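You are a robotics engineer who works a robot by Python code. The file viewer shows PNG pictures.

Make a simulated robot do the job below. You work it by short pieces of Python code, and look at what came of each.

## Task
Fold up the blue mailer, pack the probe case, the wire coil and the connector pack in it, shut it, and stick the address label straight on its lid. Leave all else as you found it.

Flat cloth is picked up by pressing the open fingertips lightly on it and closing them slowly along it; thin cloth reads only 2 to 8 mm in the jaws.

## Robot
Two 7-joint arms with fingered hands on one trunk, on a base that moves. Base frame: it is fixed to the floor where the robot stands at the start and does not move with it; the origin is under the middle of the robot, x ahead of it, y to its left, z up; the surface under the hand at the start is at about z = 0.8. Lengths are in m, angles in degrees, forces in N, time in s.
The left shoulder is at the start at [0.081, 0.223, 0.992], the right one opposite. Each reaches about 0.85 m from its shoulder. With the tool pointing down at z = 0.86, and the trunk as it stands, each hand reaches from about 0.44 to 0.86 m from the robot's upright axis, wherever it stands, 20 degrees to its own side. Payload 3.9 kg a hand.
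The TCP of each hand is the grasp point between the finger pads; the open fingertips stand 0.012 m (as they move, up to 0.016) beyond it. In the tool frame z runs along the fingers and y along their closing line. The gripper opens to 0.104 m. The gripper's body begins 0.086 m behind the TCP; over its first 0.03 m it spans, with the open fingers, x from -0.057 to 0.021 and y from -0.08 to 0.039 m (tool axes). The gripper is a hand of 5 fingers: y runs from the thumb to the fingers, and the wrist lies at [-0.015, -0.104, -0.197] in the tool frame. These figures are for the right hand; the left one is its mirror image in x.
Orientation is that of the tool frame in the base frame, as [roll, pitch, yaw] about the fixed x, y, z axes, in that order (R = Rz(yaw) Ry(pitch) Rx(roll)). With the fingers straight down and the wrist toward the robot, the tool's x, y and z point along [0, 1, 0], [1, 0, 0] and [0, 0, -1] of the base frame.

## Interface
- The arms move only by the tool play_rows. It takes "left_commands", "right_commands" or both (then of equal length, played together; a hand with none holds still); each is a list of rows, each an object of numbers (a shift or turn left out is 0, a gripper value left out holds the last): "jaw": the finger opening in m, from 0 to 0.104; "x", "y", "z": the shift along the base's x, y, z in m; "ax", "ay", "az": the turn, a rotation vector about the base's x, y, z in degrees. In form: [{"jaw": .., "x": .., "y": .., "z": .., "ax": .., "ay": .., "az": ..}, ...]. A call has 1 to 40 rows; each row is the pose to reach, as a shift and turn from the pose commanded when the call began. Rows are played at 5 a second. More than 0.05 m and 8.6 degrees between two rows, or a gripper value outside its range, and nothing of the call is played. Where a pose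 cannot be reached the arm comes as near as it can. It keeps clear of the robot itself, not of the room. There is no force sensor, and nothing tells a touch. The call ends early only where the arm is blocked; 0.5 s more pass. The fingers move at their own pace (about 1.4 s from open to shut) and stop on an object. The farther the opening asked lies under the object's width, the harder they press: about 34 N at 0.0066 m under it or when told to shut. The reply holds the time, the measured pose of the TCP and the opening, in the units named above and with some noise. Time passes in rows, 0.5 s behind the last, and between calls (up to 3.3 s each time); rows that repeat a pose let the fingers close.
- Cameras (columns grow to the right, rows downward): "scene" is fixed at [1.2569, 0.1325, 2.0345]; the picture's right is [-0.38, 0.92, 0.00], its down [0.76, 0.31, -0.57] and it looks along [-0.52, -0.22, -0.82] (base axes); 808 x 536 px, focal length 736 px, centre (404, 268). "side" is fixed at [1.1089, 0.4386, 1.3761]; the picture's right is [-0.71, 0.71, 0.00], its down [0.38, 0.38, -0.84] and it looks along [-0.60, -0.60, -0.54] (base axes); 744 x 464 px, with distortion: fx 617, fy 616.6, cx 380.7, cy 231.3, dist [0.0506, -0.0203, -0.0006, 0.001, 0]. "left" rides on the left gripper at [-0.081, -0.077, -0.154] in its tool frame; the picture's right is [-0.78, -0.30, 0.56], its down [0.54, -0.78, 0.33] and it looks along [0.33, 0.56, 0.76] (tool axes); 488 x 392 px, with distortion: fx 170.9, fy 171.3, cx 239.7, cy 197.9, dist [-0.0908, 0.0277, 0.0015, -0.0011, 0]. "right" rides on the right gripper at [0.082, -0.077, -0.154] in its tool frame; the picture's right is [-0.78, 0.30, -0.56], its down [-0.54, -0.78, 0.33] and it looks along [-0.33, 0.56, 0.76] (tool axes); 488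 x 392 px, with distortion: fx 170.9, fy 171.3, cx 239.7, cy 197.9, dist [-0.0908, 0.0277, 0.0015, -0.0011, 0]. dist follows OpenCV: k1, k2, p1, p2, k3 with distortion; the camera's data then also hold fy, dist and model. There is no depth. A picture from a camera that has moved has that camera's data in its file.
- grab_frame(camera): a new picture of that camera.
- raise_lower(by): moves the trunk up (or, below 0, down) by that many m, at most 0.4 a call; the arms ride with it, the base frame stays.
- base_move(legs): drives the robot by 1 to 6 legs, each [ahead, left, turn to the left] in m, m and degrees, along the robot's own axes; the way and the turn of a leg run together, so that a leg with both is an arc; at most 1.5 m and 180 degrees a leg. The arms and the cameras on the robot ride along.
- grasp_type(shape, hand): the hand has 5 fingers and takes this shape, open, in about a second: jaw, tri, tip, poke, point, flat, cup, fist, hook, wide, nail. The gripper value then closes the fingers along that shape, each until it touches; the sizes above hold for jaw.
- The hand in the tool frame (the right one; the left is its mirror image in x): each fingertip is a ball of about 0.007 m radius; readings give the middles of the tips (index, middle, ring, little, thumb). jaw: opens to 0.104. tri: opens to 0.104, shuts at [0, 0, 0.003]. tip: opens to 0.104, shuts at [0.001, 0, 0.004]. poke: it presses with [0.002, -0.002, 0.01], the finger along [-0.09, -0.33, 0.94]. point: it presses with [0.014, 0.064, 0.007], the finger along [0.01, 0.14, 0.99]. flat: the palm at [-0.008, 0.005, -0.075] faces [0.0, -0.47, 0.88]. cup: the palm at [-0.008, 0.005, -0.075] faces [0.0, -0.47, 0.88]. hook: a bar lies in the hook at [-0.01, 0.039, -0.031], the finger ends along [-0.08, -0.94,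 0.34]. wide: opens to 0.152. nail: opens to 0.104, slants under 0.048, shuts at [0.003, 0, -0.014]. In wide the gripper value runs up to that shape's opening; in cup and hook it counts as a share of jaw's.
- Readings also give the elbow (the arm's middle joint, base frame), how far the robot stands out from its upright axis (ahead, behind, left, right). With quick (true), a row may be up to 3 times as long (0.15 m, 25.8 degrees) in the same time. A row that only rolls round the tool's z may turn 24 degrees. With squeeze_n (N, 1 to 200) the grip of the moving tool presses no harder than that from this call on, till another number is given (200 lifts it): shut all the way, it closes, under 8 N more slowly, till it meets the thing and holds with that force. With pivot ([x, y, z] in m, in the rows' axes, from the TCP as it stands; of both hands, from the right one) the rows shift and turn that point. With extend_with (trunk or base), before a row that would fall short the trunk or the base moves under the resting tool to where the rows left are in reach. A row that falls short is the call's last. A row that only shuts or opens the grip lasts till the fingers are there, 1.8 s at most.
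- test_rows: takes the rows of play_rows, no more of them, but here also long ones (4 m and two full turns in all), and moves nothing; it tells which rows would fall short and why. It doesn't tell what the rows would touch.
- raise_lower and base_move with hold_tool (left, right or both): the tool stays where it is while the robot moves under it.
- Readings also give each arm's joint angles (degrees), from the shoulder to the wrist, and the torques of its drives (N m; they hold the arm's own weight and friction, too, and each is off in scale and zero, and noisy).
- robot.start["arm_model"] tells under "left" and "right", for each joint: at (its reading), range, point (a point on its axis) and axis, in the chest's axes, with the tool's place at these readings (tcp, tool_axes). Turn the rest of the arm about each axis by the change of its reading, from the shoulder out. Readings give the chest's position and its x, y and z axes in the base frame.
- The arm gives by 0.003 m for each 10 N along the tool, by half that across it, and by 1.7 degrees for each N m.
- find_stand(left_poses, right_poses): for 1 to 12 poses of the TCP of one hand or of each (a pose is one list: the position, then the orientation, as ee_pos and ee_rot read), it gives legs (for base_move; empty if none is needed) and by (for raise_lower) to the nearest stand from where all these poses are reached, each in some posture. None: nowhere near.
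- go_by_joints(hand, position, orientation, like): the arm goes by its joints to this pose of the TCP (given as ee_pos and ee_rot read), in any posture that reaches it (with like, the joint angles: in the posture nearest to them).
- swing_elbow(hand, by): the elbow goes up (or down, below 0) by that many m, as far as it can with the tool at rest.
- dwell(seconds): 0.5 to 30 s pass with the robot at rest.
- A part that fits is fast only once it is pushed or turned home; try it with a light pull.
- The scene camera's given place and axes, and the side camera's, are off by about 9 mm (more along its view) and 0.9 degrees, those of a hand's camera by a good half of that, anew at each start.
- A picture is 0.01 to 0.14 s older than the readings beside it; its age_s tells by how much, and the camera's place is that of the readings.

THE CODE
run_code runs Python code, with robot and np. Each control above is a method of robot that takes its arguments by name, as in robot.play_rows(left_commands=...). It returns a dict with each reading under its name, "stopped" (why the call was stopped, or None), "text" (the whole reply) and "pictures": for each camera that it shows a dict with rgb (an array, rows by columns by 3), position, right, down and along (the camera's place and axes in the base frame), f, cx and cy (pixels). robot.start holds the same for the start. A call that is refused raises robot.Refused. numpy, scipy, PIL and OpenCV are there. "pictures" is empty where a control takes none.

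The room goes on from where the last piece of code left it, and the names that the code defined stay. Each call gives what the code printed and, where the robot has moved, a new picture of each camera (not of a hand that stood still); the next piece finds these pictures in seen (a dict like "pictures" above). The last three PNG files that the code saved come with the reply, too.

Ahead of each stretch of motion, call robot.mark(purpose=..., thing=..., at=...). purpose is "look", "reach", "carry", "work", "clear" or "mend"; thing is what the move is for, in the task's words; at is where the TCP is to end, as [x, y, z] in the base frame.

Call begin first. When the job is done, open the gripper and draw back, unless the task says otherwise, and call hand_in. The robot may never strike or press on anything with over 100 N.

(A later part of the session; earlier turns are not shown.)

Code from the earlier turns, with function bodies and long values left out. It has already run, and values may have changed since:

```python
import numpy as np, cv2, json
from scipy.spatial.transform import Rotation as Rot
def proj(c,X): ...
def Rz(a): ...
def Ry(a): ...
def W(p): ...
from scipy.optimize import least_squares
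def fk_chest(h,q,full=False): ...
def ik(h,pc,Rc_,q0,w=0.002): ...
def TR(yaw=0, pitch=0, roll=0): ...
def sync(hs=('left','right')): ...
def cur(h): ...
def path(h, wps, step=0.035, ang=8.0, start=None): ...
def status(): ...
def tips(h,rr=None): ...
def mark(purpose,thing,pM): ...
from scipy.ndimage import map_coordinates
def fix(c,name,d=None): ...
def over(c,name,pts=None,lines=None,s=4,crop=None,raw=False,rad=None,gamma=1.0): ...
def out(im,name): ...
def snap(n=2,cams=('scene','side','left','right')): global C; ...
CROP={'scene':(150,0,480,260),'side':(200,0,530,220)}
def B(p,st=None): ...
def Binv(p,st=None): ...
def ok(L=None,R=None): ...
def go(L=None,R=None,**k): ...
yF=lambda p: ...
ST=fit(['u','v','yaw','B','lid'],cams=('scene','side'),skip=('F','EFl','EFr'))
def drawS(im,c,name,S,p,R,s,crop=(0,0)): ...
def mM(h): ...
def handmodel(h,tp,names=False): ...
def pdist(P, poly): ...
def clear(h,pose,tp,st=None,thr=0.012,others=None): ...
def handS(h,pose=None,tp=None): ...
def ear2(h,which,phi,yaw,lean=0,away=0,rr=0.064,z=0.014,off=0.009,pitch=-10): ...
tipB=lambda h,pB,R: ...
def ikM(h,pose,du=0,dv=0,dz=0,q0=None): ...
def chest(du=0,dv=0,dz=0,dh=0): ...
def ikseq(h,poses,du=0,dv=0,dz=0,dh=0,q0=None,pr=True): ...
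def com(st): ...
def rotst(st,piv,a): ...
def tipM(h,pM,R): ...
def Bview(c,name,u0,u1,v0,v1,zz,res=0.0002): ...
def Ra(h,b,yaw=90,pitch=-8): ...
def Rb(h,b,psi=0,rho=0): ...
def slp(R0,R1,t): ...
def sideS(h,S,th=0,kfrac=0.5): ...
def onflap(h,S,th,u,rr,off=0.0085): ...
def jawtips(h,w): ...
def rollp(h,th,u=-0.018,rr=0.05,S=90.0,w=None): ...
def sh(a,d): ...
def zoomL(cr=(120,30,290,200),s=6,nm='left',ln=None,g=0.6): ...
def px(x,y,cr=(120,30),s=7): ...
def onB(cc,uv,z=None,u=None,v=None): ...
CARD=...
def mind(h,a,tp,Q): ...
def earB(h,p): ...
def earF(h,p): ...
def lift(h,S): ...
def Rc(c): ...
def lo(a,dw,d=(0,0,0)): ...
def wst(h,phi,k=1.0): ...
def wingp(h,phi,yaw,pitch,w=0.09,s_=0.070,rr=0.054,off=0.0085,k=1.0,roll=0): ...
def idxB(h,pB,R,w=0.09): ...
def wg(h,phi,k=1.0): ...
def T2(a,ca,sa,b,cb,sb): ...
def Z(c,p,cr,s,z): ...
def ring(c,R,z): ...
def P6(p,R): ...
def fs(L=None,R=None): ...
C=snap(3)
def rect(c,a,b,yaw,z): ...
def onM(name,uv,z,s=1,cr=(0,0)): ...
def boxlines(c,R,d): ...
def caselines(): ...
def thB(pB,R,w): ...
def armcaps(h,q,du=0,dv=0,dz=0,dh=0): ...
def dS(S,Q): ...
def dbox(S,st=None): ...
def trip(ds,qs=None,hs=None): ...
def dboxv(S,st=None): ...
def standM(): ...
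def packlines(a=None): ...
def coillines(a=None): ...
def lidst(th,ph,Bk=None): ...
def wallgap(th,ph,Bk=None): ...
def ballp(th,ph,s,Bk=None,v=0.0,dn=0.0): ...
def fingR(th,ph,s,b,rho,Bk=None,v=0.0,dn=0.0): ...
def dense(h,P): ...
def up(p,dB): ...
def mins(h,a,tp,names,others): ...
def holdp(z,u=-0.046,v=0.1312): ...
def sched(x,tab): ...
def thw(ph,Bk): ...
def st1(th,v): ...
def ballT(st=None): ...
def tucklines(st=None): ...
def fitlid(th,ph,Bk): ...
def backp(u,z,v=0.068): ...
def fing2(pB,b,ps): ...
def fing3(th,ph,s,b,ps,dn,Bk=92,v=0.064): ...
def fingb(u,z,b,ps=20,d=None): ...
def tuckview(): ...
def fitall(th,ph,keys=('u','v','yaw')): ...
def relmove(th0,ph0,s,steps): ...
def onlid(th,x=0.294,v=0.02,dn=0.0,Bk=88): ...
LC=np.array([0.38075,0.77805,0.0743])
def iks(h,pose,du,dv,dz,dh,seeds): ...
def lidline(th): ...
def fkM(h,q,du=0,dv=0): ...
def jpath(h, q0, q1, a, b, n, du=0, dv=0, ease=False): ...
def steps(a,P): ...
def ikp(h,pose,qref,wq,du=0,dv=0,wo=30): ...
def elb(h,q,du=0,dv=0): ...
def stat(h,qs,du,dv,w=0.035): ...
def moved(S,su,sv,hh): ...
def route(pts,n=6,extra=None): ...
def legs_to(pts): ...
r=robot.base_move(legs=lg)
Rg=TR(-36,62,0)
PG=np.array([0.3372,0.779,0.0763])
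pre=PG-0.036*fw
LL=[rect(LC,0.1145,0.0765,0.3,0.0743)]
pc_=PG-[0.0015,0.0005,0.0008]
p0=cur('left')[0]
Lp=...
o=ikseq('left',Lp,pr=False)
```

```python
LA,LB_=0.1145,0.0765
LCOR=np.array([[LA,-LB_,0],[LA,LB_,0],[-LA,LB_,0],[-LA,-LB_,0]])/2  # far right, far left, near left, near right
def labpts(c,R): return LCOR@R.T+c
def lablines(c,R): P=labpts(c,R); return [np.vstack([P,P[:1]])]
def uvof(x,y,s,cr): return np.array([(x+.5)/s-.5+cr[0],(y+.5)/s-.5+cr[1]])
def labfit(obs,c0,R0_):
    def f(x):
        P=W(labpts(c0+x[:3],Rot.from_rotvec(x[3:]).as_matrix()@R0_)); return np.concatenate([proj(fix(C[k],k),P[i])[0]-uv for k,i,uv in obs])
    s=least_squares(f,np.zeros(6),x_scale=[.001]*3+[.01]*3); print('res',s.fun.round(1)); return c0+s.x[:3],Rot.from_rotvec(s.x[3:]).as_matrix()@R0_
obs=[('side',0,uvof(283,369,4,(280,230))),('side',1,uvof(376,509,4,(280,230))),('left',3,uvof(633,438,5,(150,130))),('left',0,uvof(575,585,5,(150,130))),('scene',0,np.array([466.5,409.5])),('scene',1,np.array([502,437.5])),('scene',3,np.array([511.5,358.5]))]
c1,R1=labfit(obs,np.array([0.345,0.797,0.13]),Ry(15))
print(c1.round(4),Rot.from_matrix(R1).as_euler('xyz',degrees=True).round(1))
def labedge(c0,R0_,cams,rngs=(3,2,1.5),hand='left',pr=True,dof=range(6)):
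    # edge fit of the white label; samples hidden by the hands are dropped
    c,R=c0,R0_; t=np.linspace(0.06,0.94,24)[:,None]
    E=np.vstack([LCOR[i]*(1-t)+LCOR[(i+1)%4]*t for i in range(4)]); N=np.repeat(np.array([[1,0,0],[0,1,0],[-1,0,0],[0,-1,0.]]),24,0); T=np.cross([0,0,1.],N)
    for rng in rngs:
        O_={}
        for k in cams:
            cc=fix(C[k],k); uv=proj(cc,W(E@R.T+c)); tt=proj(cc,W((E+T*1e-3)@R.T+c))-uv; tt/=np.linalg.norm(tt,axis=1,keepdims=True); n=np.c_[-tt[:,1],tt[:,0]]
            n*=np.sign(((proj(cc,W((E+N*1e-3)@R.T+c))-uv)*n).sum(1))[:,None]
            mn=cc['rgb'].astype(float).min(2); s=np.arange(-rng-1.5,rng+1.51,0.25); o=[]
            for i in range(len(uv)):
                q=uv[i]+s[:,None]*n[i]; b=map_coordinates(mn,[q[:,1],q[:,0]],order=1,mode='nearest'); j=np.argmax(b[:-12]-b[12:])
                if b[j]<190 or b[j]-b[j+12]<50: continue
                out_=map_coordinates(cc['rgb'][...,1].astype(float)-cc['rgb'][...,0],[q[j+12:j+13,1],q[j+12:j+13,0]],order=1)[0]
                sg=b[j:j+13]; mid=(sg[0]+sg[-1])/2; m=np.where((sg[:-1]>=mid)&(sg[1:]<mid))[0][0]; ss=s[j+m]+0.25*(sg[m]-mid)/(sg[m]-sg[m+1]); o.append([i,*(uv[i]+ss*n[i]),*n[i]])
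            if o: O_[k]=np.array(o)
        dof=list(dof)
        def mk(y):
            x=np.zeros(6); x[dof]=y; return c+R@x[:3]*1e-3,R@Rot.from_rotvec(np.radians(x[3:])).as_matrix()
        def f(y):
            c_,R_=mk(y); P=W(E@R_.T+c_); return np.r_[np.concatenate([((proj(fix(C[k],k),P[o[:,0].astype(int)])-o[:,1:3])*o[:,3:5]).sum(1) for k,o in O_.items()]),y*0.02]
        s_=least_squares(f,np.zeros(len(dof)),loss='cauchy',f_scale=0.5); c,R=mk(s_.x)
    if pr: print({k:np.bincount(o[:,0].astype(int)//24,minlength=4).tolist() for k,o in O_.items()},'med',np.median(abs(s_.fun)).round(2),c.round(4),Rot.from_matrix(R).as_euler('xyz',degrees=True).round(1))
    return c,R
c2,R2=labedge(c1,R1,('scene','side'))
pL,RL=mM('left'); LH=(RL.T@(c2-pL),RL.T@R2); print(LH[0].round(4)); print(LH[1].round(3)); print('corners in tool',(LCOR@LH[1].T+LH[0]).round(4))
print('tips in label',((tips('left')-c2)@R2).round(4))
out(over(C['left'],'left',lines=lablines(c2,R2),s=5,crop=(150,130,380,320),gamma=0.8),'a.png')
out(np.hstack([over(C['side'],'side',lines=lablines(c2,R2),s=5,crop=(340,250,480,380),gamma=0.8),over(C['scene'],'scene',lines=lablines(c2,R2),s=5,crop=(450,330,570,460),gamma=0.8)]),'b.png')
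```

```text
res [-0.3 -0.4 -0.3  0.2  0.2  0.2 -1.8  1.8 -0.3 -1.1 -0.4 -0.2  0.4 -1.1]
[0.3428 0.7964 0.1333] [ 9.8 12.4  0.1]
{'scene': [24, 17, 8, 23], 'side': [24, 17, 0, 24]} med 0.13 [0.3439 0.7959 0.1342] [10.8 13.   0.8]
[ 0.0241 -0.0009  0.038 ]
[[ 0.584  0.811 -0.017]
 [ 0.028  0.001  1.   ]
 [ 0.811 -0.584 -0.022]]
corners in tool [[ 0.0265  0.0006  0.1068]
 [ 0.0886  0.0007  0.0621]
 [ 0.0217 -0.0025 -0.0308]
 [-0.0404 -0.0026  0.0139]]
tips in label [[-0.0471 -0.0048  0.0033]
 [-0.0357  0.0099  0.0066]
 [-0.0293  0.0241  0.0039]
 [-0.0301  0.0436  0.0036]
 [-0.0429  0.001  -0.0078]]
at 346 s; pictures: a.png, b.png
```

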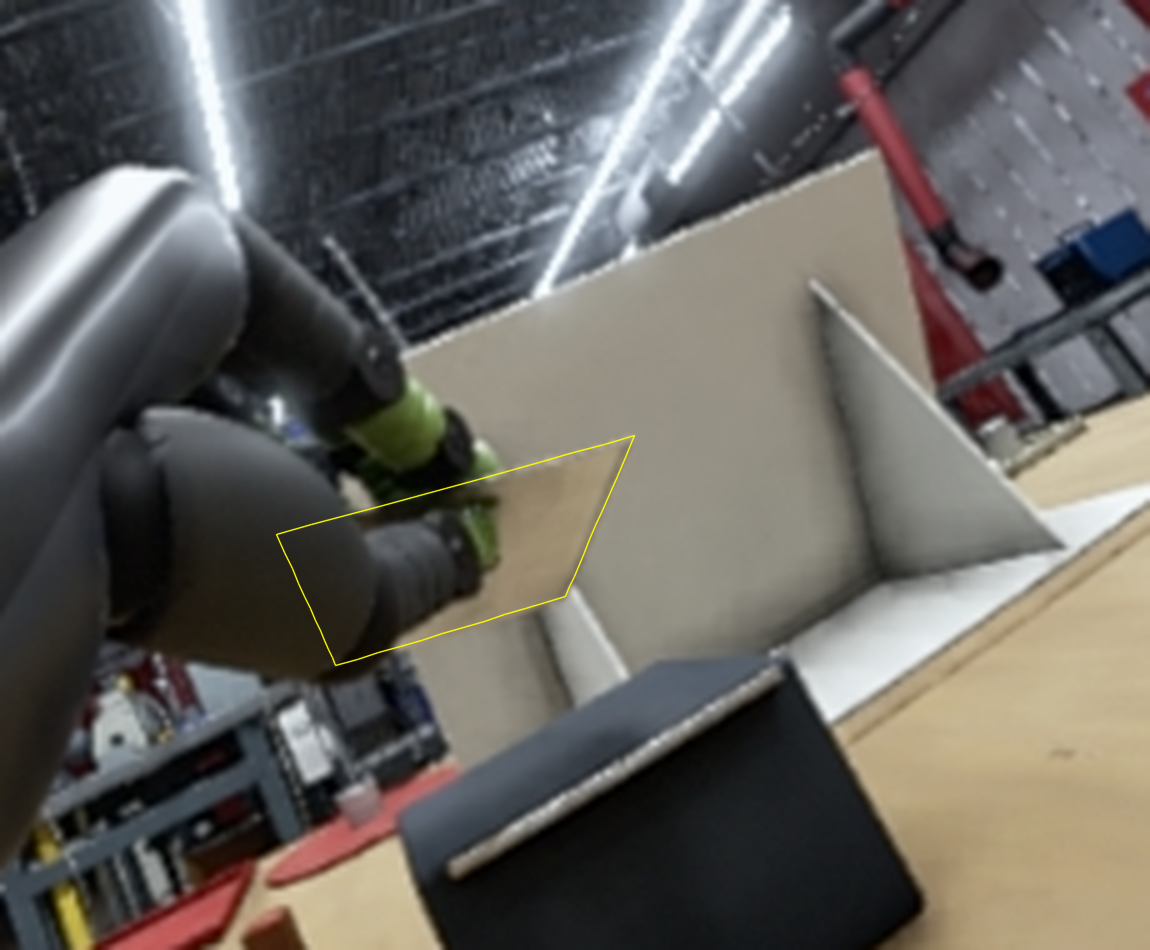

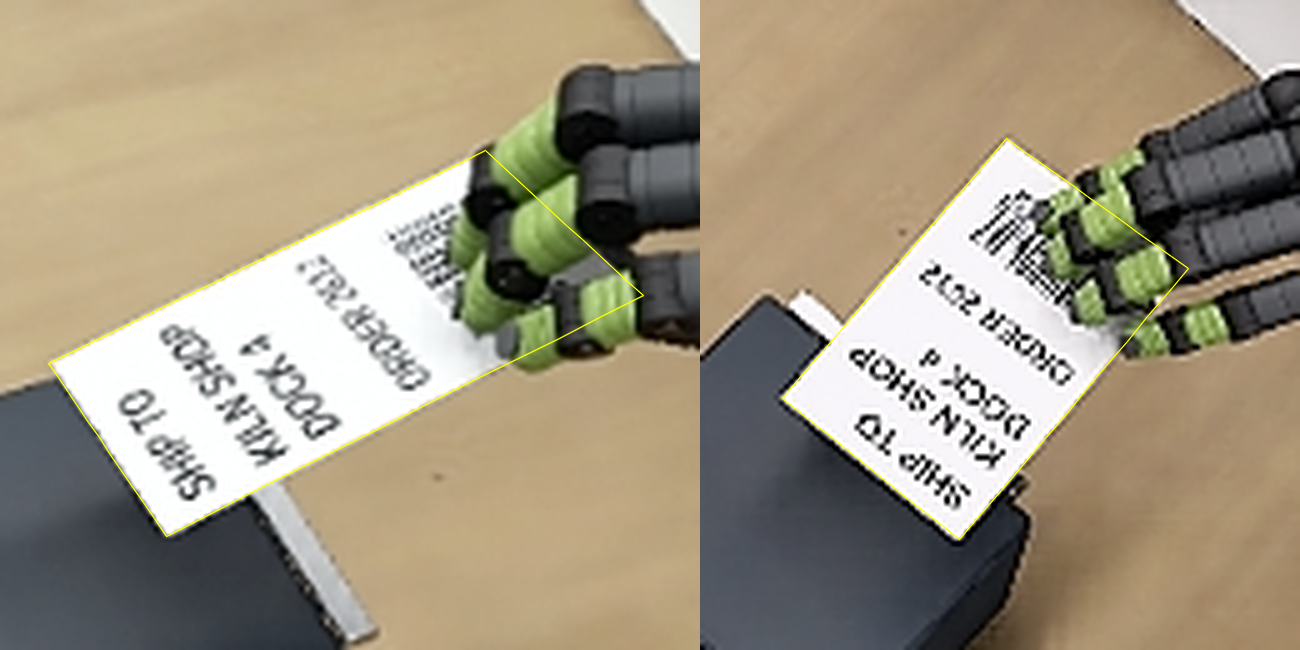

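```python
ST['lid']=180-ST['B']+2.0
def lidz(uB): return 0.080-0.033*(0.0786-uB)
VL=-0.019
def labpose(al,h=0.0,du_=0.0,dv_=0.0,yaw=0.0):
    R=Rz(ST['yaw']+yaw)@Ry(al); e=B([LA/2+du_,VL+dv_,0]); e[2]=lidz(LA/2)+0.0008+h
    return e-R@np.array([LA/2,0,0]),R
def handfor(cR,w=0.0):
    c,R=cR; Rh=R@LH[1].T; return (c-Rh@LH[0],Rh,w)
for al in (30,25,22,20,18,16,14):
    a=handfor(labpose(al)); H=handS('left',a,jawtips('left',0.008))
    print(al,Binv(a[0]).round(3),'wrist',(a[0]+a[1]@[0.015,-0.104,-0.197]).round(3),clear('left',a,jawtips('left',0.008),thr=0.02),'low over table %.3f'%min((H[:,2]-H[:,3])[H[:,0]+H[:,3]>-0.2035]))
s1,h1=standM()
qL=np.array([-15,20,15,100,125,-30,-85.]); qR=np.array([85,45,-97,110,72,-47,-25.])
def chestat(su,sv,hh):
    c,Cc=chest(); s_,h_=standM(); R=Rz(hh-h_); return np.r_[R[:2,:2]@(c[:2]-s_)+[su,sv],c[2]],R@Cc
for su,sv,hh in [(-0.58,-0.10,0),(-0.58,-0.17,0),(-0.58,-0.2,6),(-0.62,-0.17,6),(-0.55,-0.17,6)]:
    c,Cc=chestat(su,sv,hh); s=''
    for h,a,q in(('left',handfor(labpose(22)),qL),('right',fing2([0.042,VL,0.092],25,-25),qR)):
        q,e,an=ik(h,Cc.T@(a[0]-c),Cc.T@a[1],q); s+=' %s %s %.0f elb %s'%(h[0],q.round().astype(int).tolist(),e*1000,(fk_chest(h,q,True)[2][3]@Cc.T+c).round(2))
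    print(su,sv,hh,s)
out(over(C['side'],'side',s=5,crop=(230,0,420,100)),'a.png'); out(over(C['scene'],'scene',s=4,crop=(40,0,300,100)),'b.png')
```

```text
30 [-0.03  -0.016  0.133] wrist [-0.258  0.018  0.123] [] low over table 0.091
25 [-0.034 -0.016  0.125] wrist [-0.26   0.018  0.1  ] [] low over table 0.069
22 [-0.037 -0.016  0.12 ] wrist [-0.261  0.018  0.085] ['F:t1 14', 'lid:t1 18', 'T:t1 19'] low over table 0.055
20 [-0.038 -0.016  0.117] wrist [-0.261  0.018  0.076] ['F:t1 9', 'lid:t1 13', 'T:t1 14'] low over table 0.046
18 [-0.039 -0.016  0.113] wrist [-0.261  0.018  0.066] ['F:t1 5', 'lid:t1 8', 'T:t1 9'] low over table 0.037
16 [-0.04  -0.016  0.11 ] wrist [-0.26   0.018  0.057] ['F:t1 -0', 'lid:t1 4', 'T:t1 5'] low over table 0.029
14 [-0.041 -0.016  0.106] wrist [-0.259  0.018  0.047] ['F:t1 -5', 'lid:t1 -0', 'T:t1 0'] low over table 0.020
-0.58 -0.1 0  l [-3, -13, -6, 96, 114, -23, -109] 0 elb [-0.56  0.04  0.08] r [82, 24, -95, 83, 62, -48, -8] 0 elb [-0.26 -0.44  0.35]
-0.58 -0.17 0  l [-3, -4, -2, 99, 116, -24, -102] 0 elb [-0.56  0.03  0.08] r [82, 13, -95, 76, 60, -50, -4] 0 elb [-0.24 -0.45  0.35]
-0.58 -0.2 6  l [1, -2, -5, 95, 116, -26, -99] 0 elb [-0.56  0.01  0.08] r [82, 16, -95, 79, 56, -52, 3] 0 elb [-0.22 -0.46  0.35]
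-0.62 -0.17 6  l [8, -7, -5, 87, 115, -26, -102] 0 elb [-0.56  0.02  0.08] r [83, 18, -95, 72, 63, -48, -7] 0 elb [-0.26 -0.44  0.36]
-0.55 -0.17 6  l [-4, -5, -7, 100, 114, -25, -101] 0 elb [-0.56  0.02  0.08] r [81, 23, -94, 91, 52, -55, 7] 0 elb [-0.2  -0.47  0.35]
at 346 s; pictures: a.png, b.png
```

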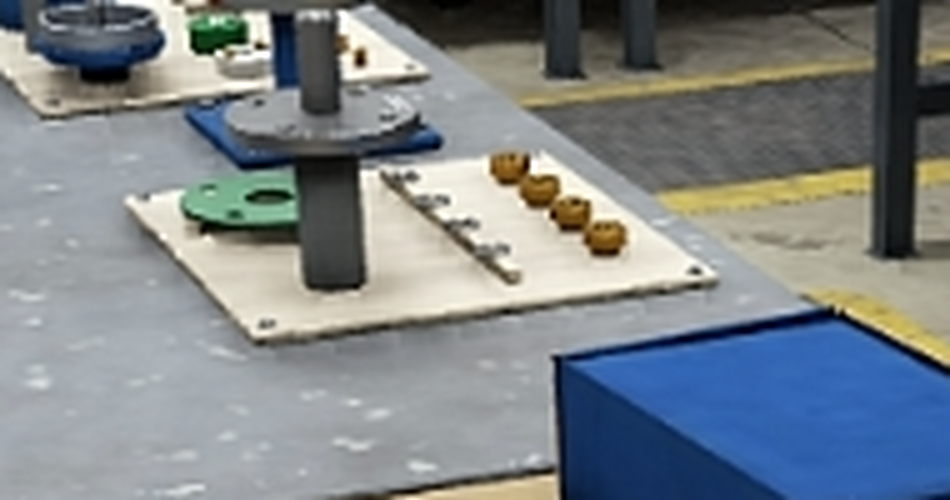

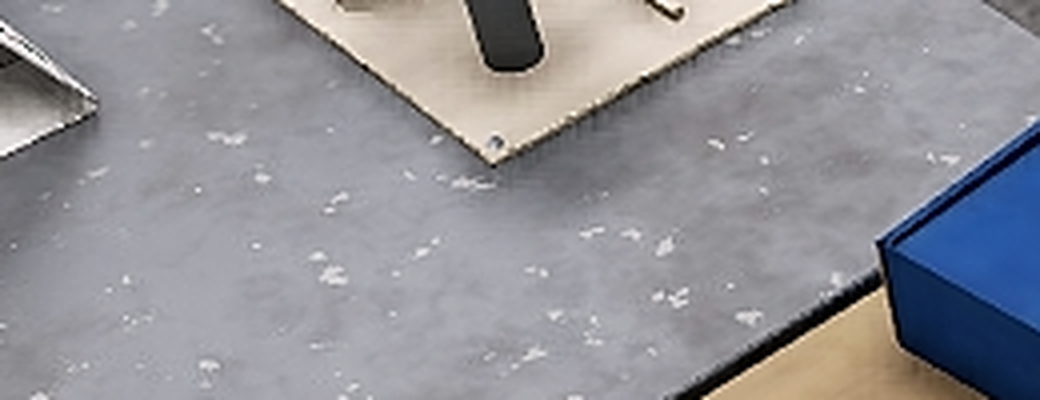

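```python
print('post',onM('side',(333,280),0.005,5,(230,0)).round(3))
g=np.array([[x,y,0] for x in np.linspace(-LA/2,LA/2,7) for y in np.linspace(-LB_/2,LB_/2,5)])
def labS(a): return np.c_[a[0]+(g@LH[1].T+LH[0])@a[1].T,np.full(len(g),0.001)]
pT=np.array([0.19,0.915,0.205]); RT=TR(-44,70,0)
Lp=path('left',[(np.array([0.265,0.85,0.175]),slp(cur('left')[1],RT,0.4),0.0,-2),(pT,RT,0.0,-4)])
o=ikseq('left',Lp,pr=False)
for a,q in zip(Lp,o):
    H=handS('left',a); A=armcaps('left',q[:7])
    print(a[0].round(3),q[:7].round().astype(int),elb('left',q[:7]).round(2),'card h %.3f a %.3f l %.3f table a %.3f'%(dS(H,CARD),dS(A,CARD),dS(labS(a),CARD),(A[:,2]-A[:,3]).min()))
print(ok(Lp))
```

```text
post [ 0.063 -0.597  0.005]
[0.283 0.823 0.16 ] [   6   19   15   88  127  -37 -101] [-0.18  0.97  0.1 ] card h 0.072 a 0.113 l 0.204 table a 0.043
[0.265 0.85  0.175] [  3  23  18  92 128 -38 -97] [-0.2  1.   0.1] card h 0.083 a 0.144 l 0.182 table a 0.050
[0.246 0.866 0.182] [ -1  25  20  95 129 -40 -94] [-0.21  1.01  0.11] card h 0.094 a 0.154 l 0.163 table a 0.054
[0.228 0.883 0.19 ] [ -4  27  23  97 131 -41 -92] [-0.23  1.03  0.11] card h 0.111 a 0.165 l 0.146 table a 0.059
[0.209 0.899 0.197] [ -8  28  26 100 133 -43 -91] [-0.24  1.04  0.12] card h 0.132 a 0.179 l 0.132 table a 0.065
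[0.19  0.915 0.205] [-12  29  29 101 134 -46 -89] [-0.26  1.05  0.13] card h 0.135 a 0.195 l 0.123 table a 0.071
True
at 346 s; pictures: scene, side
```

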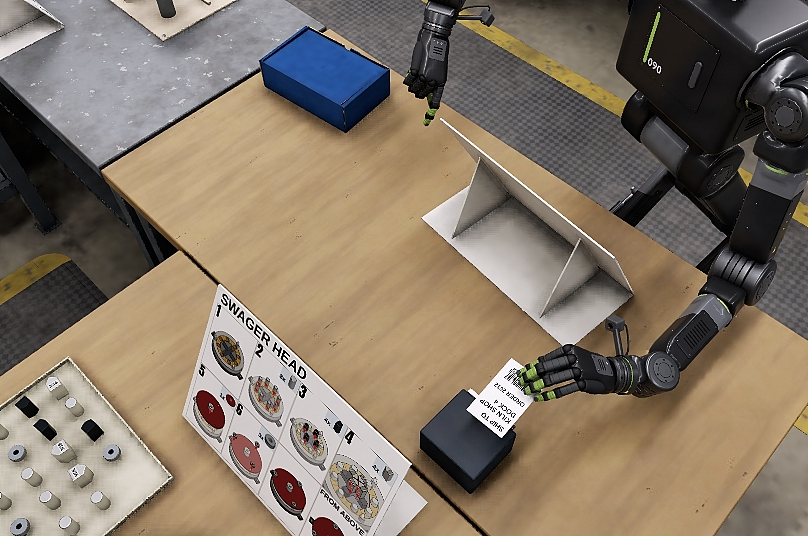

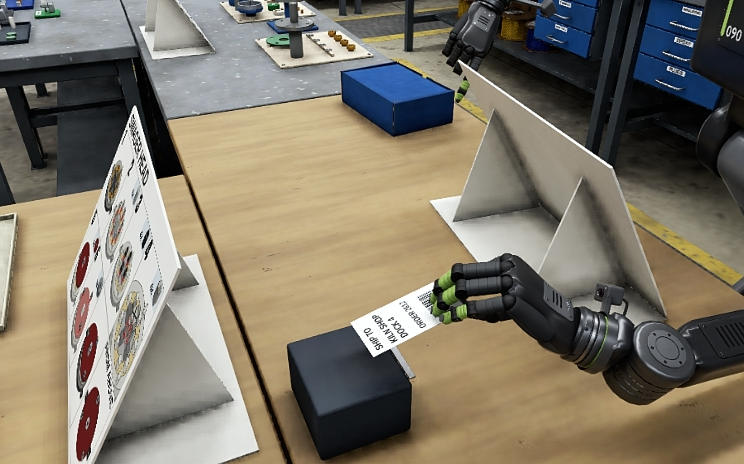

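```python
mark('carry','address label',pT)
go(Lp)
pts=[(-0.575,0.575,-1.0),(-0.605,-0.21,3.0)]
route(pts,n=8,extra=labS(mM('left')))
```

```text
t 347.8 stopped: None
left M [0.1924, 0.9148, 0.2065] err mm [2.4, -0.2, 1.5] deg [-0.1, -0.1, 0.1] w 0.0 jaw q [-12, 30, 29, 102, 134, -45, -89] tau [4.18, 7.19, 3.48, 5.02, 0.9, -0.05, -0.04] elb [-0.25, 1.05, 0.13]
right M [-0.0315, 0.237, 0.1739] err mm [-2.2, 0.3, 0.2] deg [0.1, -0.1, 0.0] w 0.0 point q [90, 84, -96, 122, 82, -46, -38] tau [8.36, -0.98, 7.56, 1.54, 0.4, 0.85, -0.09] elb [-0.42, 0.13, 0.4]
[ -0.37   0.66 -14.23] l arm Sl 0.837 0.194 hand Sl 0.822 0.102 | r arm Kl 0.256 0.197 hand Sl 0.217 0.079
[ -0.4    0.65 -12.34] l arm Sl 0.836 0.200 hand Sl 0.823 0.088 | r arm Kl 0.255 0.210 hand Sl 0.218 0.083
[ -0.43   0.63 -10.45] l arm Sl 0.836 0.210 hand Sl 0.825 0.083 | r arm Kl 0.254 0.223 hand Sl 0.219 0.089
[-0.46  0.62 -8.56] l arm Sl 0.837 0.225 hand Sl 0.829 0.087 | r arm Kl 0.255 0.235 hand Sl 0.221 0.097
[-0.49  0.61 -6.67] l arm Sl 0.840 0.244 hand Sl 0.833 0.092 | r arm Sl 0.256 0.248 hand Sl 0.223 0.106
[-0.52  0.6  -4.78] l arm Sl 0.845 0.266 hand Sl 0.839 0.100 | r arm Sl 0.259 0.261 hand Sl 0.225 0.117
[-0.55  0.59 -2.89] l arm Sl 0.851 0.292 hand Sl 0.847 0.110 | r arm Sl 0.262 0.274 hand Sl 0.228 0.129
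[-0.57  0.57 -1.  ] l arm Sl 0.858 0.319 hand Sl 0.855 0.126 | r arm Sl 0.267 0.287 hand Sl 0.231 0.142
[-0.58  0.48 -0.5 ] l arm Sl 0.784 0.272 hand Sl 0.764 0.061 | r arm Sl 0.233 0.346 hand Sl 0.160 0.210
[-0.58  0.38  0.  ] l arm Sl 0.715 0.250 hand Sl 0.672 0.056 | r arm Kl 0.230 0.417 hand Sl 0.093 0.292
[-0.59  0.28  0.5 ] l arm Sl 0.652 0.249 hand Sl 0.581 0.055 | r arm F 0.235 0.495 hand F 0.080 0.380
[-0.59  0.18  1.  ] l arm Sl 0.597 0.249 hand Sl 0.490 0.054 | r arm F 0.240 0.578 hand F 0.085 0.470
[-0.59  0.08  1.5 ] l arm Sl 0.510 0.248 hand Sl 0.400 0.054 | r arm Sr 0.248 0.664 hand F 0.091 0.561
[-0.6  -0.01  2.  ] l arm Sl 0.426 0.248 hand Sl 0.312 0.056 | r arm Sr 0.281 0.752 hand Sr 0.109 0.654
[-0.6  -0.11  2.5 ] l arm Sl 0.348 0.249 hand Sl 0.226 0.085 | r arm Sr 0.336 0.841 hand Sr 0.176 0.747
[-0.6  -0.21  3.  ] l arm Sl 0.280 0.274 hand Sl 0.146 0.153 | r arm Sr 0.405 0.932 hand Sr 0.260 0.840
at 348 s; pictures: scene, left, side
```

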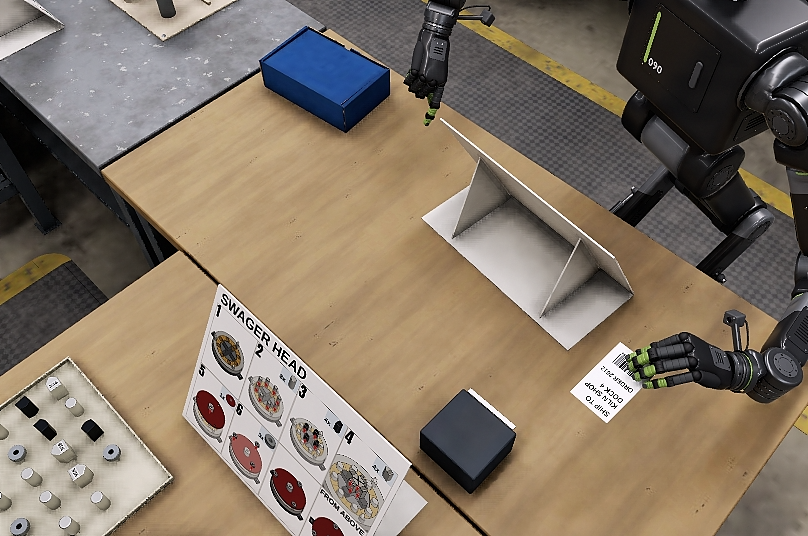

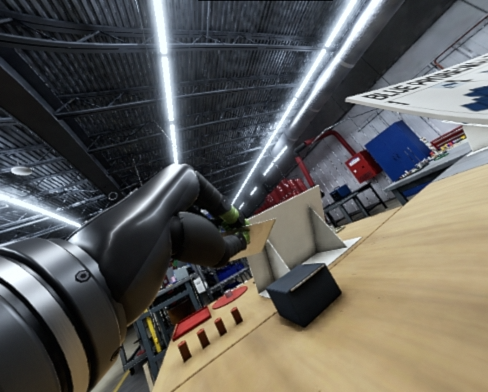

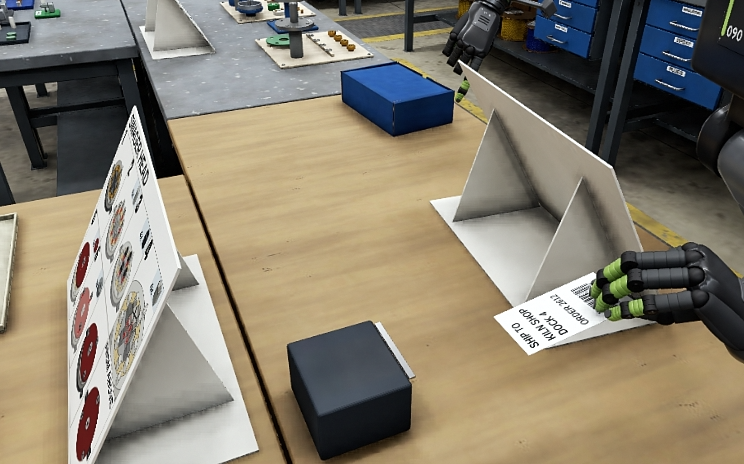

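```python
pts=[(-0.595,0.575,-1.0),(-0.615,-0.21,2.0)]
lg=legs_to(pts); print(np.round(lg,3))
mark('carry','address label',[-0.175,0.19,0.205])
r=robot.base_move(legs=lg); sync(); status(); print(standM(),chest()[0]); trip([np.zeros(2)])
snap(3); pL,RL=mM('left'); cR=(pL+RL@LH[0],RL@LH[1])
out(over(C['left'],'left',lines=lablines(*cR),s=2.5,gamma=0.8),'a.png')
out(np.vstack([over(C[k],k,lines=lablines(*cR),s=3,crop=CROP[k],gamma=0.8) for k in('scene','side')]),'b.png')
```

```text
[[-0.24  -0.133 15.124]
 [-0.027 -0.785  3.   ]]
t 354.0 stopped: None
left M [-0.18, 0.1946, 0.2069] err mm [0.0, 0.0, 0.0] deg [0.0, 0.0, 0.0] w 0.0 jaw q [-16, 28, 34, 106, 136, -47, -90] tau [2.16, 7.45, 3.21, 5.13, 0.94, -0.02, 0.01] elb [-0.68, 0.18, 0.13]
right M [-0.1816, -0.5195, 0.1755] err mm [0.0, 0.0, 0.0] deg [0.0, 0.0, 0.0] w 0.0 point q [90, 90, -95, 129, 80, -46, -36] tau [6.7, -0.32, 6.84, 1.48, 0.45, 0.8, -0.15] elb [-0.56, -0.76, 0.4]
(array([-0.6099, -0.2056]), np.float64(1.775769845573997)) [-0.5946 -0.2063  0.4098]
[0. 0.] l arm: Sl 0.279 card 0.272 hand: Sl 0.182 card 0.213 | r arm: Sr 0.408 card 0.934 hand: Sr 0.263 card 0.842
at 354 s; pictures: scene, right, left, side, a.png, b.png
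```

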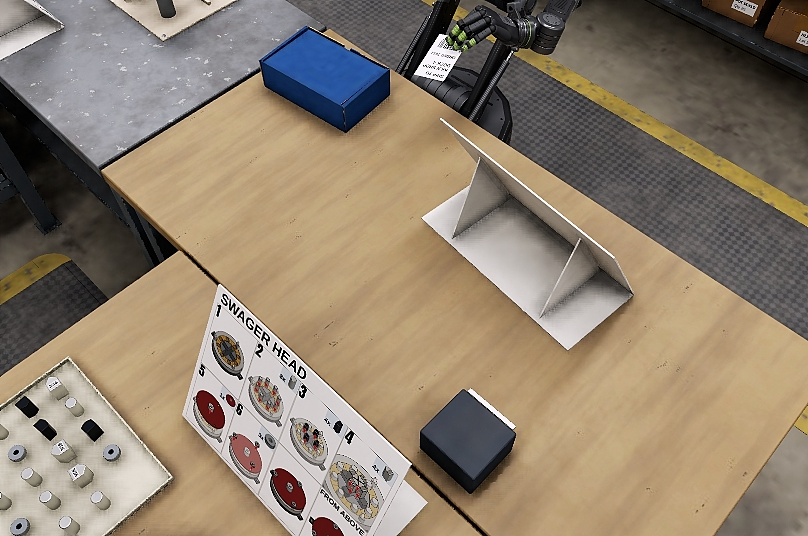

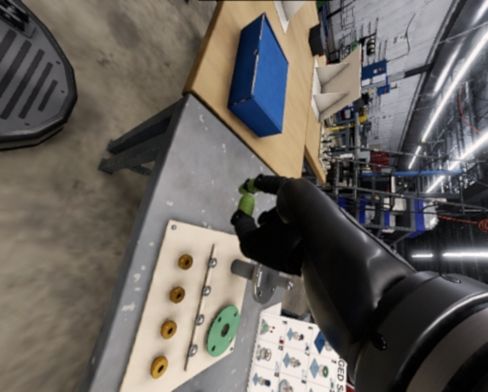

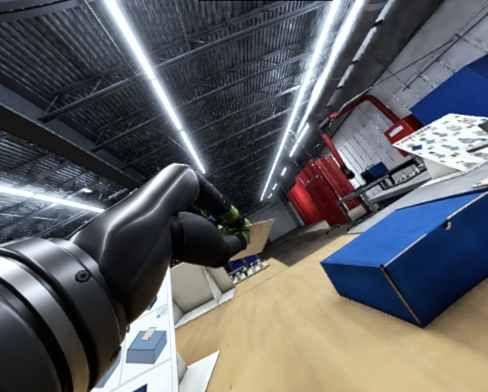

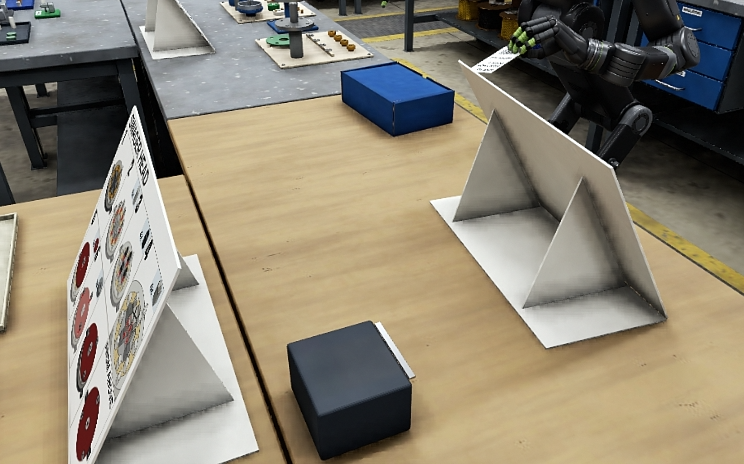

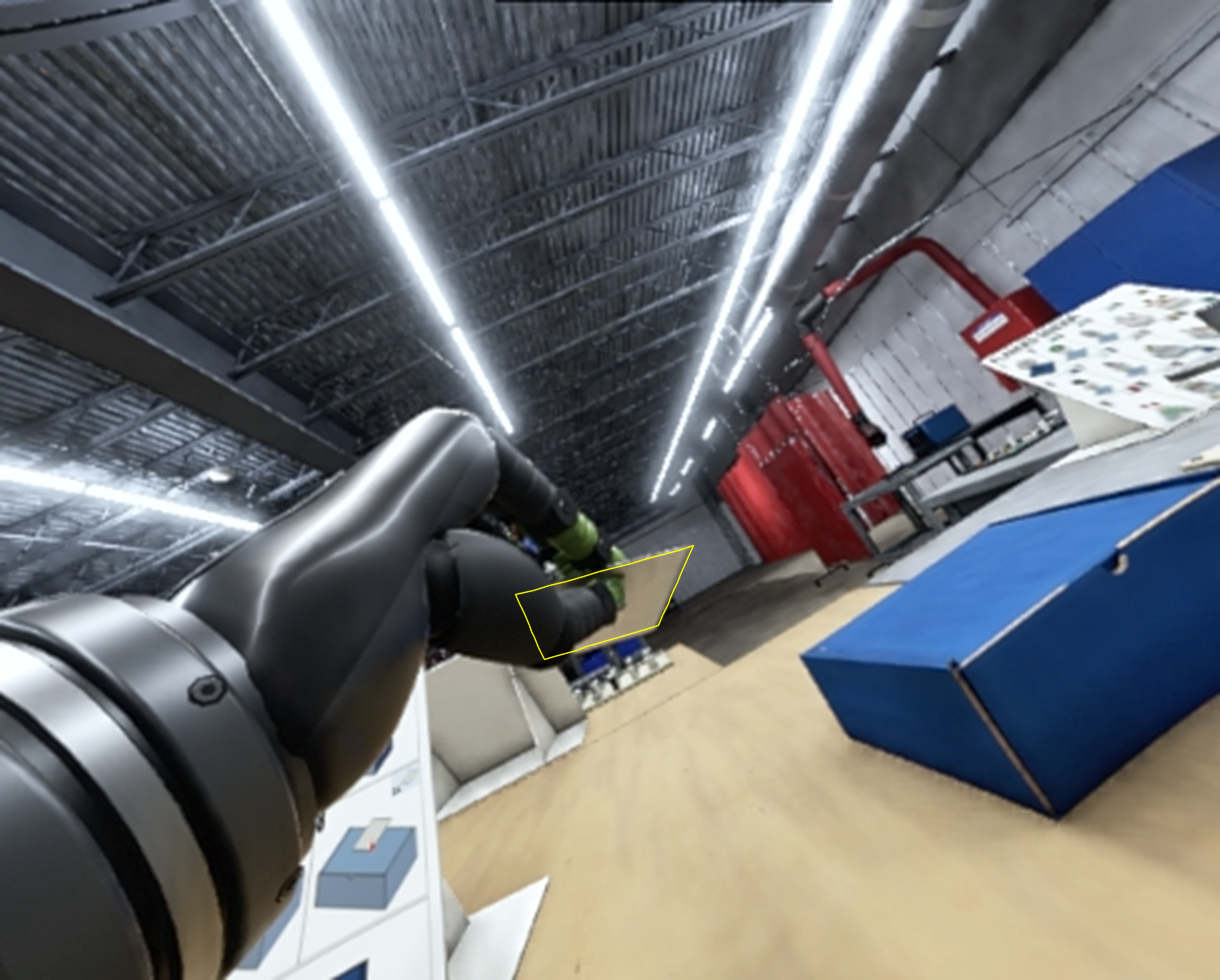

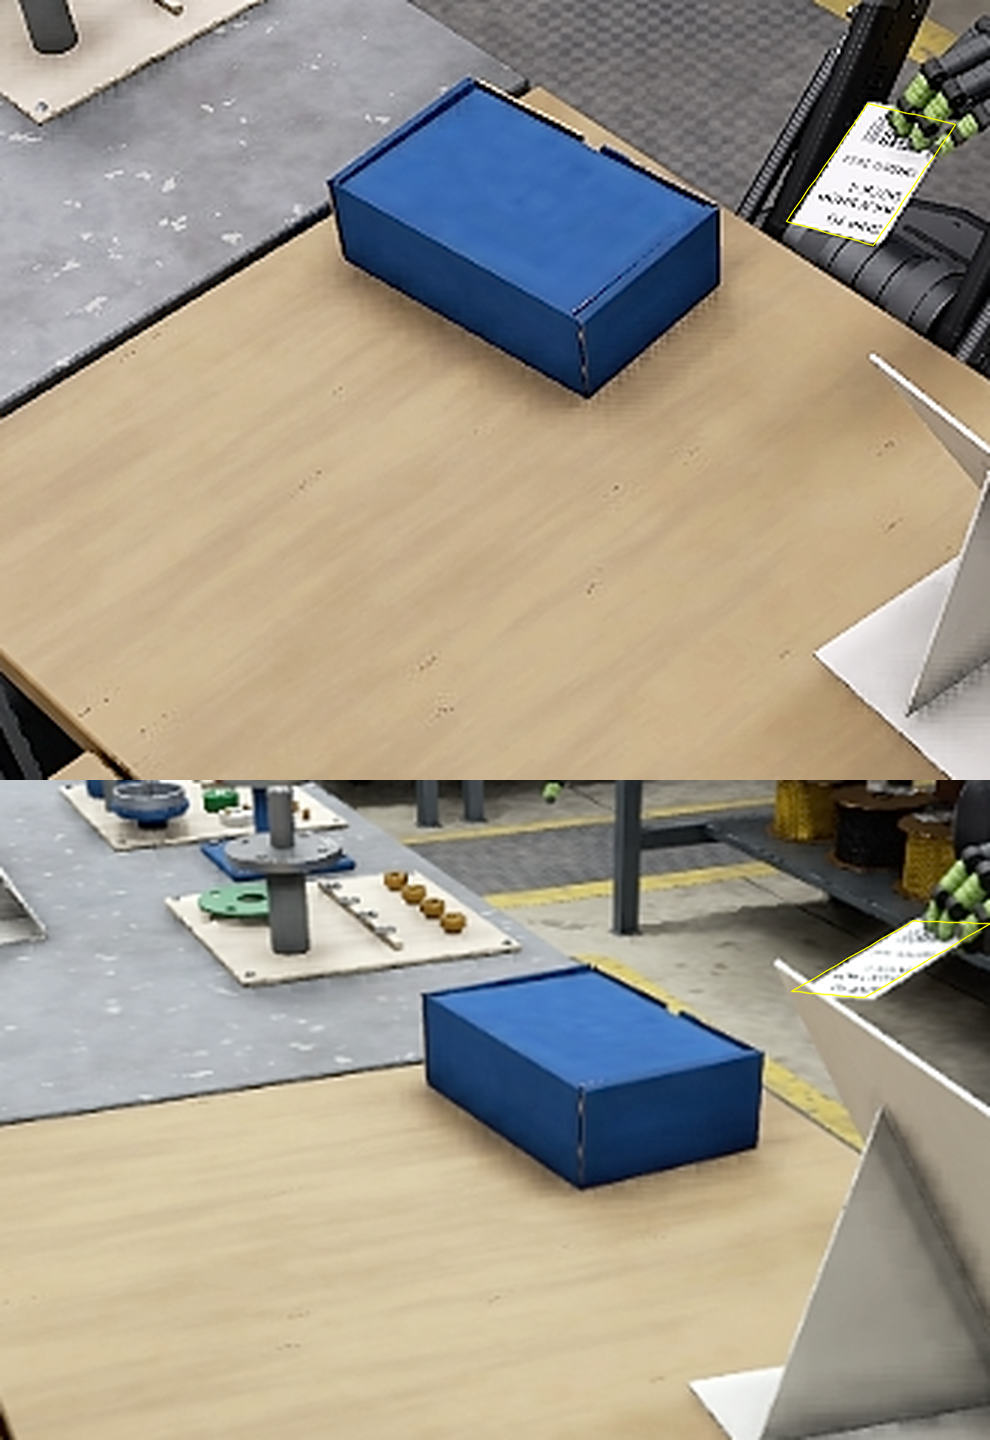

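```python
def pin(cR,dn,b,ps,x=LA/2-0.016,y=0.0):
    c,R=cR; return tipM('right',c+R@[x,y,0.0075+dn],Rb('right',b,ps,0))
tpR=r['right_fingertips']
for b,ps in [(25,-25),(15,-25),(15,-40),(8,-30),(20,-10)]:
    cR=labpose(21); a=pin(cR,0,b,ps); H=handS('right',a,tpR); HL=handS('left',handfor(cR),jawtips('left',0.01)); S,N=handmodel('right',tpR,True)
    zl=((H[:,:3]-cR[0])@cR[1])[:,2]-H[:,3]; m=~np.isin(N,['iT','i2']); 
    o=ikseq('right',path('right',[a]),pr=False)
    print(b,ps,o[-1].round().astype(int),'hands %.3f'%dS(H,HL),'over label %.3f %s'%(zl[m].min(),N[m][zl[m].argmin()]),clear('right',a,tpR,thr=0.03))
aL=handfor(labpose(21,0.009)); mid=handfor(labpose(20,0.035,-0.015,0.03))
Lp=path('left',[(mid[0],mid[1],0.0,0.04),(aL[0],aL[1],0.0,-3)])
o=ikseq('left',Lp,pr=False)
for a,q in zip(Lp,o):
    print(a[0].round(3),q[:7].round().astype(int),elb('left',q[:7]).round(2),clear('left',a,r['left_fingertips'],thr=0.03),dbox(labS(a)))
print(ok(Lp))
```

```text
25 -25 [ 82  11 -94  75  57 -52  -1   0   0] hands 0.032 over label 0.015 tT ['lid:iT 4']
15 -25 [ 83   9 -92  66  74 -51 -12   0   0] hands 0.040 over label 0.019 tT ['lid:iT 4']
15 -40 [ 82   8 -92  72  60 -58  13   0   0] hands 0.028 over label 0.018 tT ['B:iT 30', 'lid:iT 4']
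8 -30 [ 83   8 -91  62  80 -53 -11   0   0] hands 0.042 over label 0.021 tT ['lid:iT 4']
20 -10 [ 83  10 -92  63  82 -48 -35   0   0] hands 0.042 over label 0.019 tT ['lid:iT 4']
[-0.167  0.158  0.199] [-15  25  28 108 134 -42 -90] [-0.64  0.16  0.12] [] Kl 0.110
[-0.154  0.122  0.191] [-13  23  23 110 131 -38 -90] [-0.64  0.15  0.12] [] Kl 0.080
[-0.14   0.085  0.183] [-12  20  17 111 128 -34 -90] [-0.63  0.13  0.11] [] Kl 0.063
[-0.127  0.049  0.176] [-10  17  12 111 126 -31 -91] [-0.62  0.12  0.1 ] [] lid 0.058
[-0.114  0.012  0.168] [ -8  14   7 110 124 -28 -92] [-0.61  0.1   0.09] [] lid 0.050
[-0.101 -0.024  0.16 ] [ -5  10   3 108 122 -26 -94] [-0.59  0.07  0.09] [] lid 0.041
[-0.087 -0.06   0.152] [ -3   5  -1 106 120 -24 -97] [-0.58  0.04  0.08] [] lid 0.033
[-0.081 -0.07   0.144] [ -2   3  -1 103 120 -25 -98] [-0.58  0.03  0.08] [] lid 0.025
[-0.075 -0.079  0.136] [  -1    1   -1  101  120  -25 -100] [-0.57  0.02  0.08] [] lid 0.016
[-0.069 -0.088  0.128] [  -1    0   -1   99  120  -26 -102] [-0.56  0.02  0.08] ['F:t1 22', 'lid:t1 25', 'T:t1 27'] lid 0.007
True
at 354 s; pictures: scene, side
```

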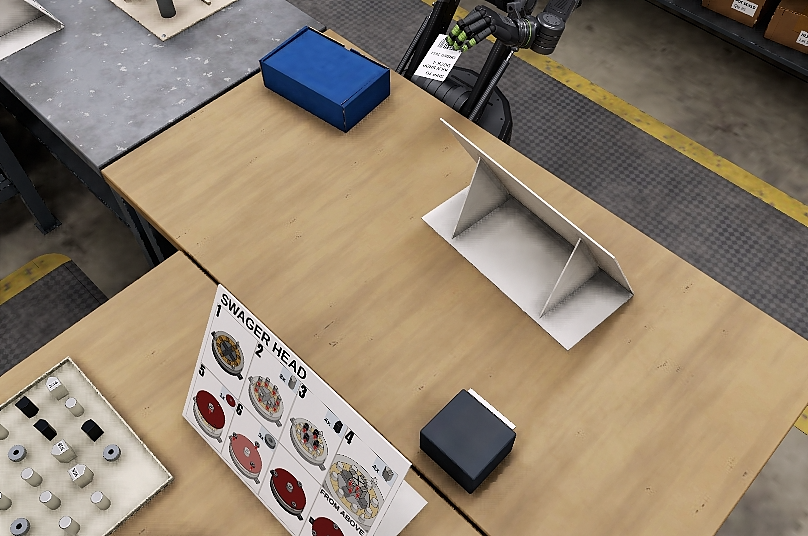

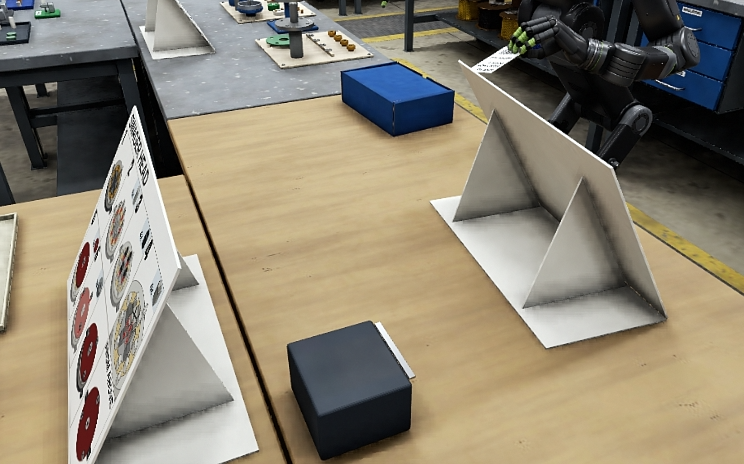

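```python
RB,RPS=18,-25
aL=handfor(labpose(21,0.012)); mid=handfor(labpose(20,0.037,-0.015,0.03))
Lp=path('left',[(mid[0],mid[1],0.0,-8),(aL[0],aL[1],0.0,-3)])
aR=pin(labpose(21),0,RB,RPS); hv=(up(aR[0],[0.002,-0.035,0.04]),aR[1],np.nan)
m_=up(hv[0],[-0.012,-0.04,0.018])
Rp=path('right',[(m_,hv[1],np.nan,-9),(hv[0],hv[1],np.nan,-2)])
print(steps(cur('right'),Rp),len(Rp),len(Lp)); print([clear('right',a,tpR,thr=0.03) for a in Rp]); print(min(dS(handS('right',a,tpR),np.vstack([handS('left',b),labS(b)])) for a,b in zip(Rp,Lp)))
mark('carry','address label',handfor(labpose(21))[0])
go(Lp,Rp)
snap(4); pL,RL=mM('left'); cR=(pL+RL@LH[0],RL@LH[1])
def labrel(cR): 
    P=np.array([Binv(p) for p in labpts(*cR)]); e=Rot.from_matrix(Rz(-ST['yaw'])@cR[1]).as_euler('xyz',degrees=True)
    print('corners B',P.round(4).tolist(),'over lid mm',((P[:,2]-lidz(P[:,0]))*1000).round(1),'rpy',e.round(1))
labrel(cR); c2,R2=labedge(*cR,('scene','side','right')); labrel((c2,R2))
def labview(cR,ln=True):
    L_=lablines(*cR)+[lidline(-2)] if ln else None
    out(np.vstack([over(C['scene'],'scene',lines=L_,s=7,crop=(250,15,400,125),gamma=0.8),over(C['side'],'side',lines=L_,s=7,crop=(325,30,475,130),gamma=0.8)]),'a.png')
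    out(over(C['right'],'right',lines=L_,s=4,crop=(100,60,380,330),gamma=0.8),'b.png'); out(over(C['left'],'left',lines=L_,s=4,crop=(130,130,430,360),gamma=0.8),'c.png')
labview((c2,R2))
```

```text
(np.float64(0.0392), np.float64(0.8)) 11 11
[[], [], [], [], [], [], [], [], [], [], []]
0.02617527817470642
t 357.7 stopped: None
left M [-0.0728, -0.088, 0.1302] err mm [-4.3, 0.4, -0.5] deg [0.2, 0.1, 0.2] w 0.0 jaw q [-2, 0, -2, 101, 120, -25, -101] tau [5.15, -0.59, -0.48, 6.62, 0.44, -0.54, 0.06] elb [-0.6, 0.02, 0.08]
right M [0.0123, -0.1757, 0.1446] err mm [2.7, 1.9, 0.2] deg [0.2, 0.3, 0.0] w 0.0 point q [88, 16, -93, 74, 74, -53, -10] tau [19.64, -1.76, 7.24, 1.69, 0.2, 0.7, -0.04] elb [-0.26, -0.49, 0.38]
corners B [[0.0531, -0.0558, 0.0908], [0.0528, 0.0207, 0.0911], [-0.054, 0.0201, 0.1323], [-0.0537, -0.0564, 0.132]] over lid mm [11.7 11.9 56.6 56.4] rpy [ 0.2 21.1  0.3]
{'scene': [24, 18, 6, 24], 'side': [24, 17, 0, 24], 'right': [24, 11, 9, 24]} med 0.15 [-0.0323 -0.0834  0.1128] [ 1.5 22.2  8.3]
corners B [[0.0531, -0.0519, 0.0897], [0.0514, 0.0245, 0.0915], [-0.0545, 0.021, 0.1349], [-0.0528, -0.0554, 0.133]] over lid mm [10.5 12.4 59.2 57.3] rpy [ 1.5 22.2  1.9]
at 358 s; pictures: scene, right, left, side, a.png, b.png, c.png
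```

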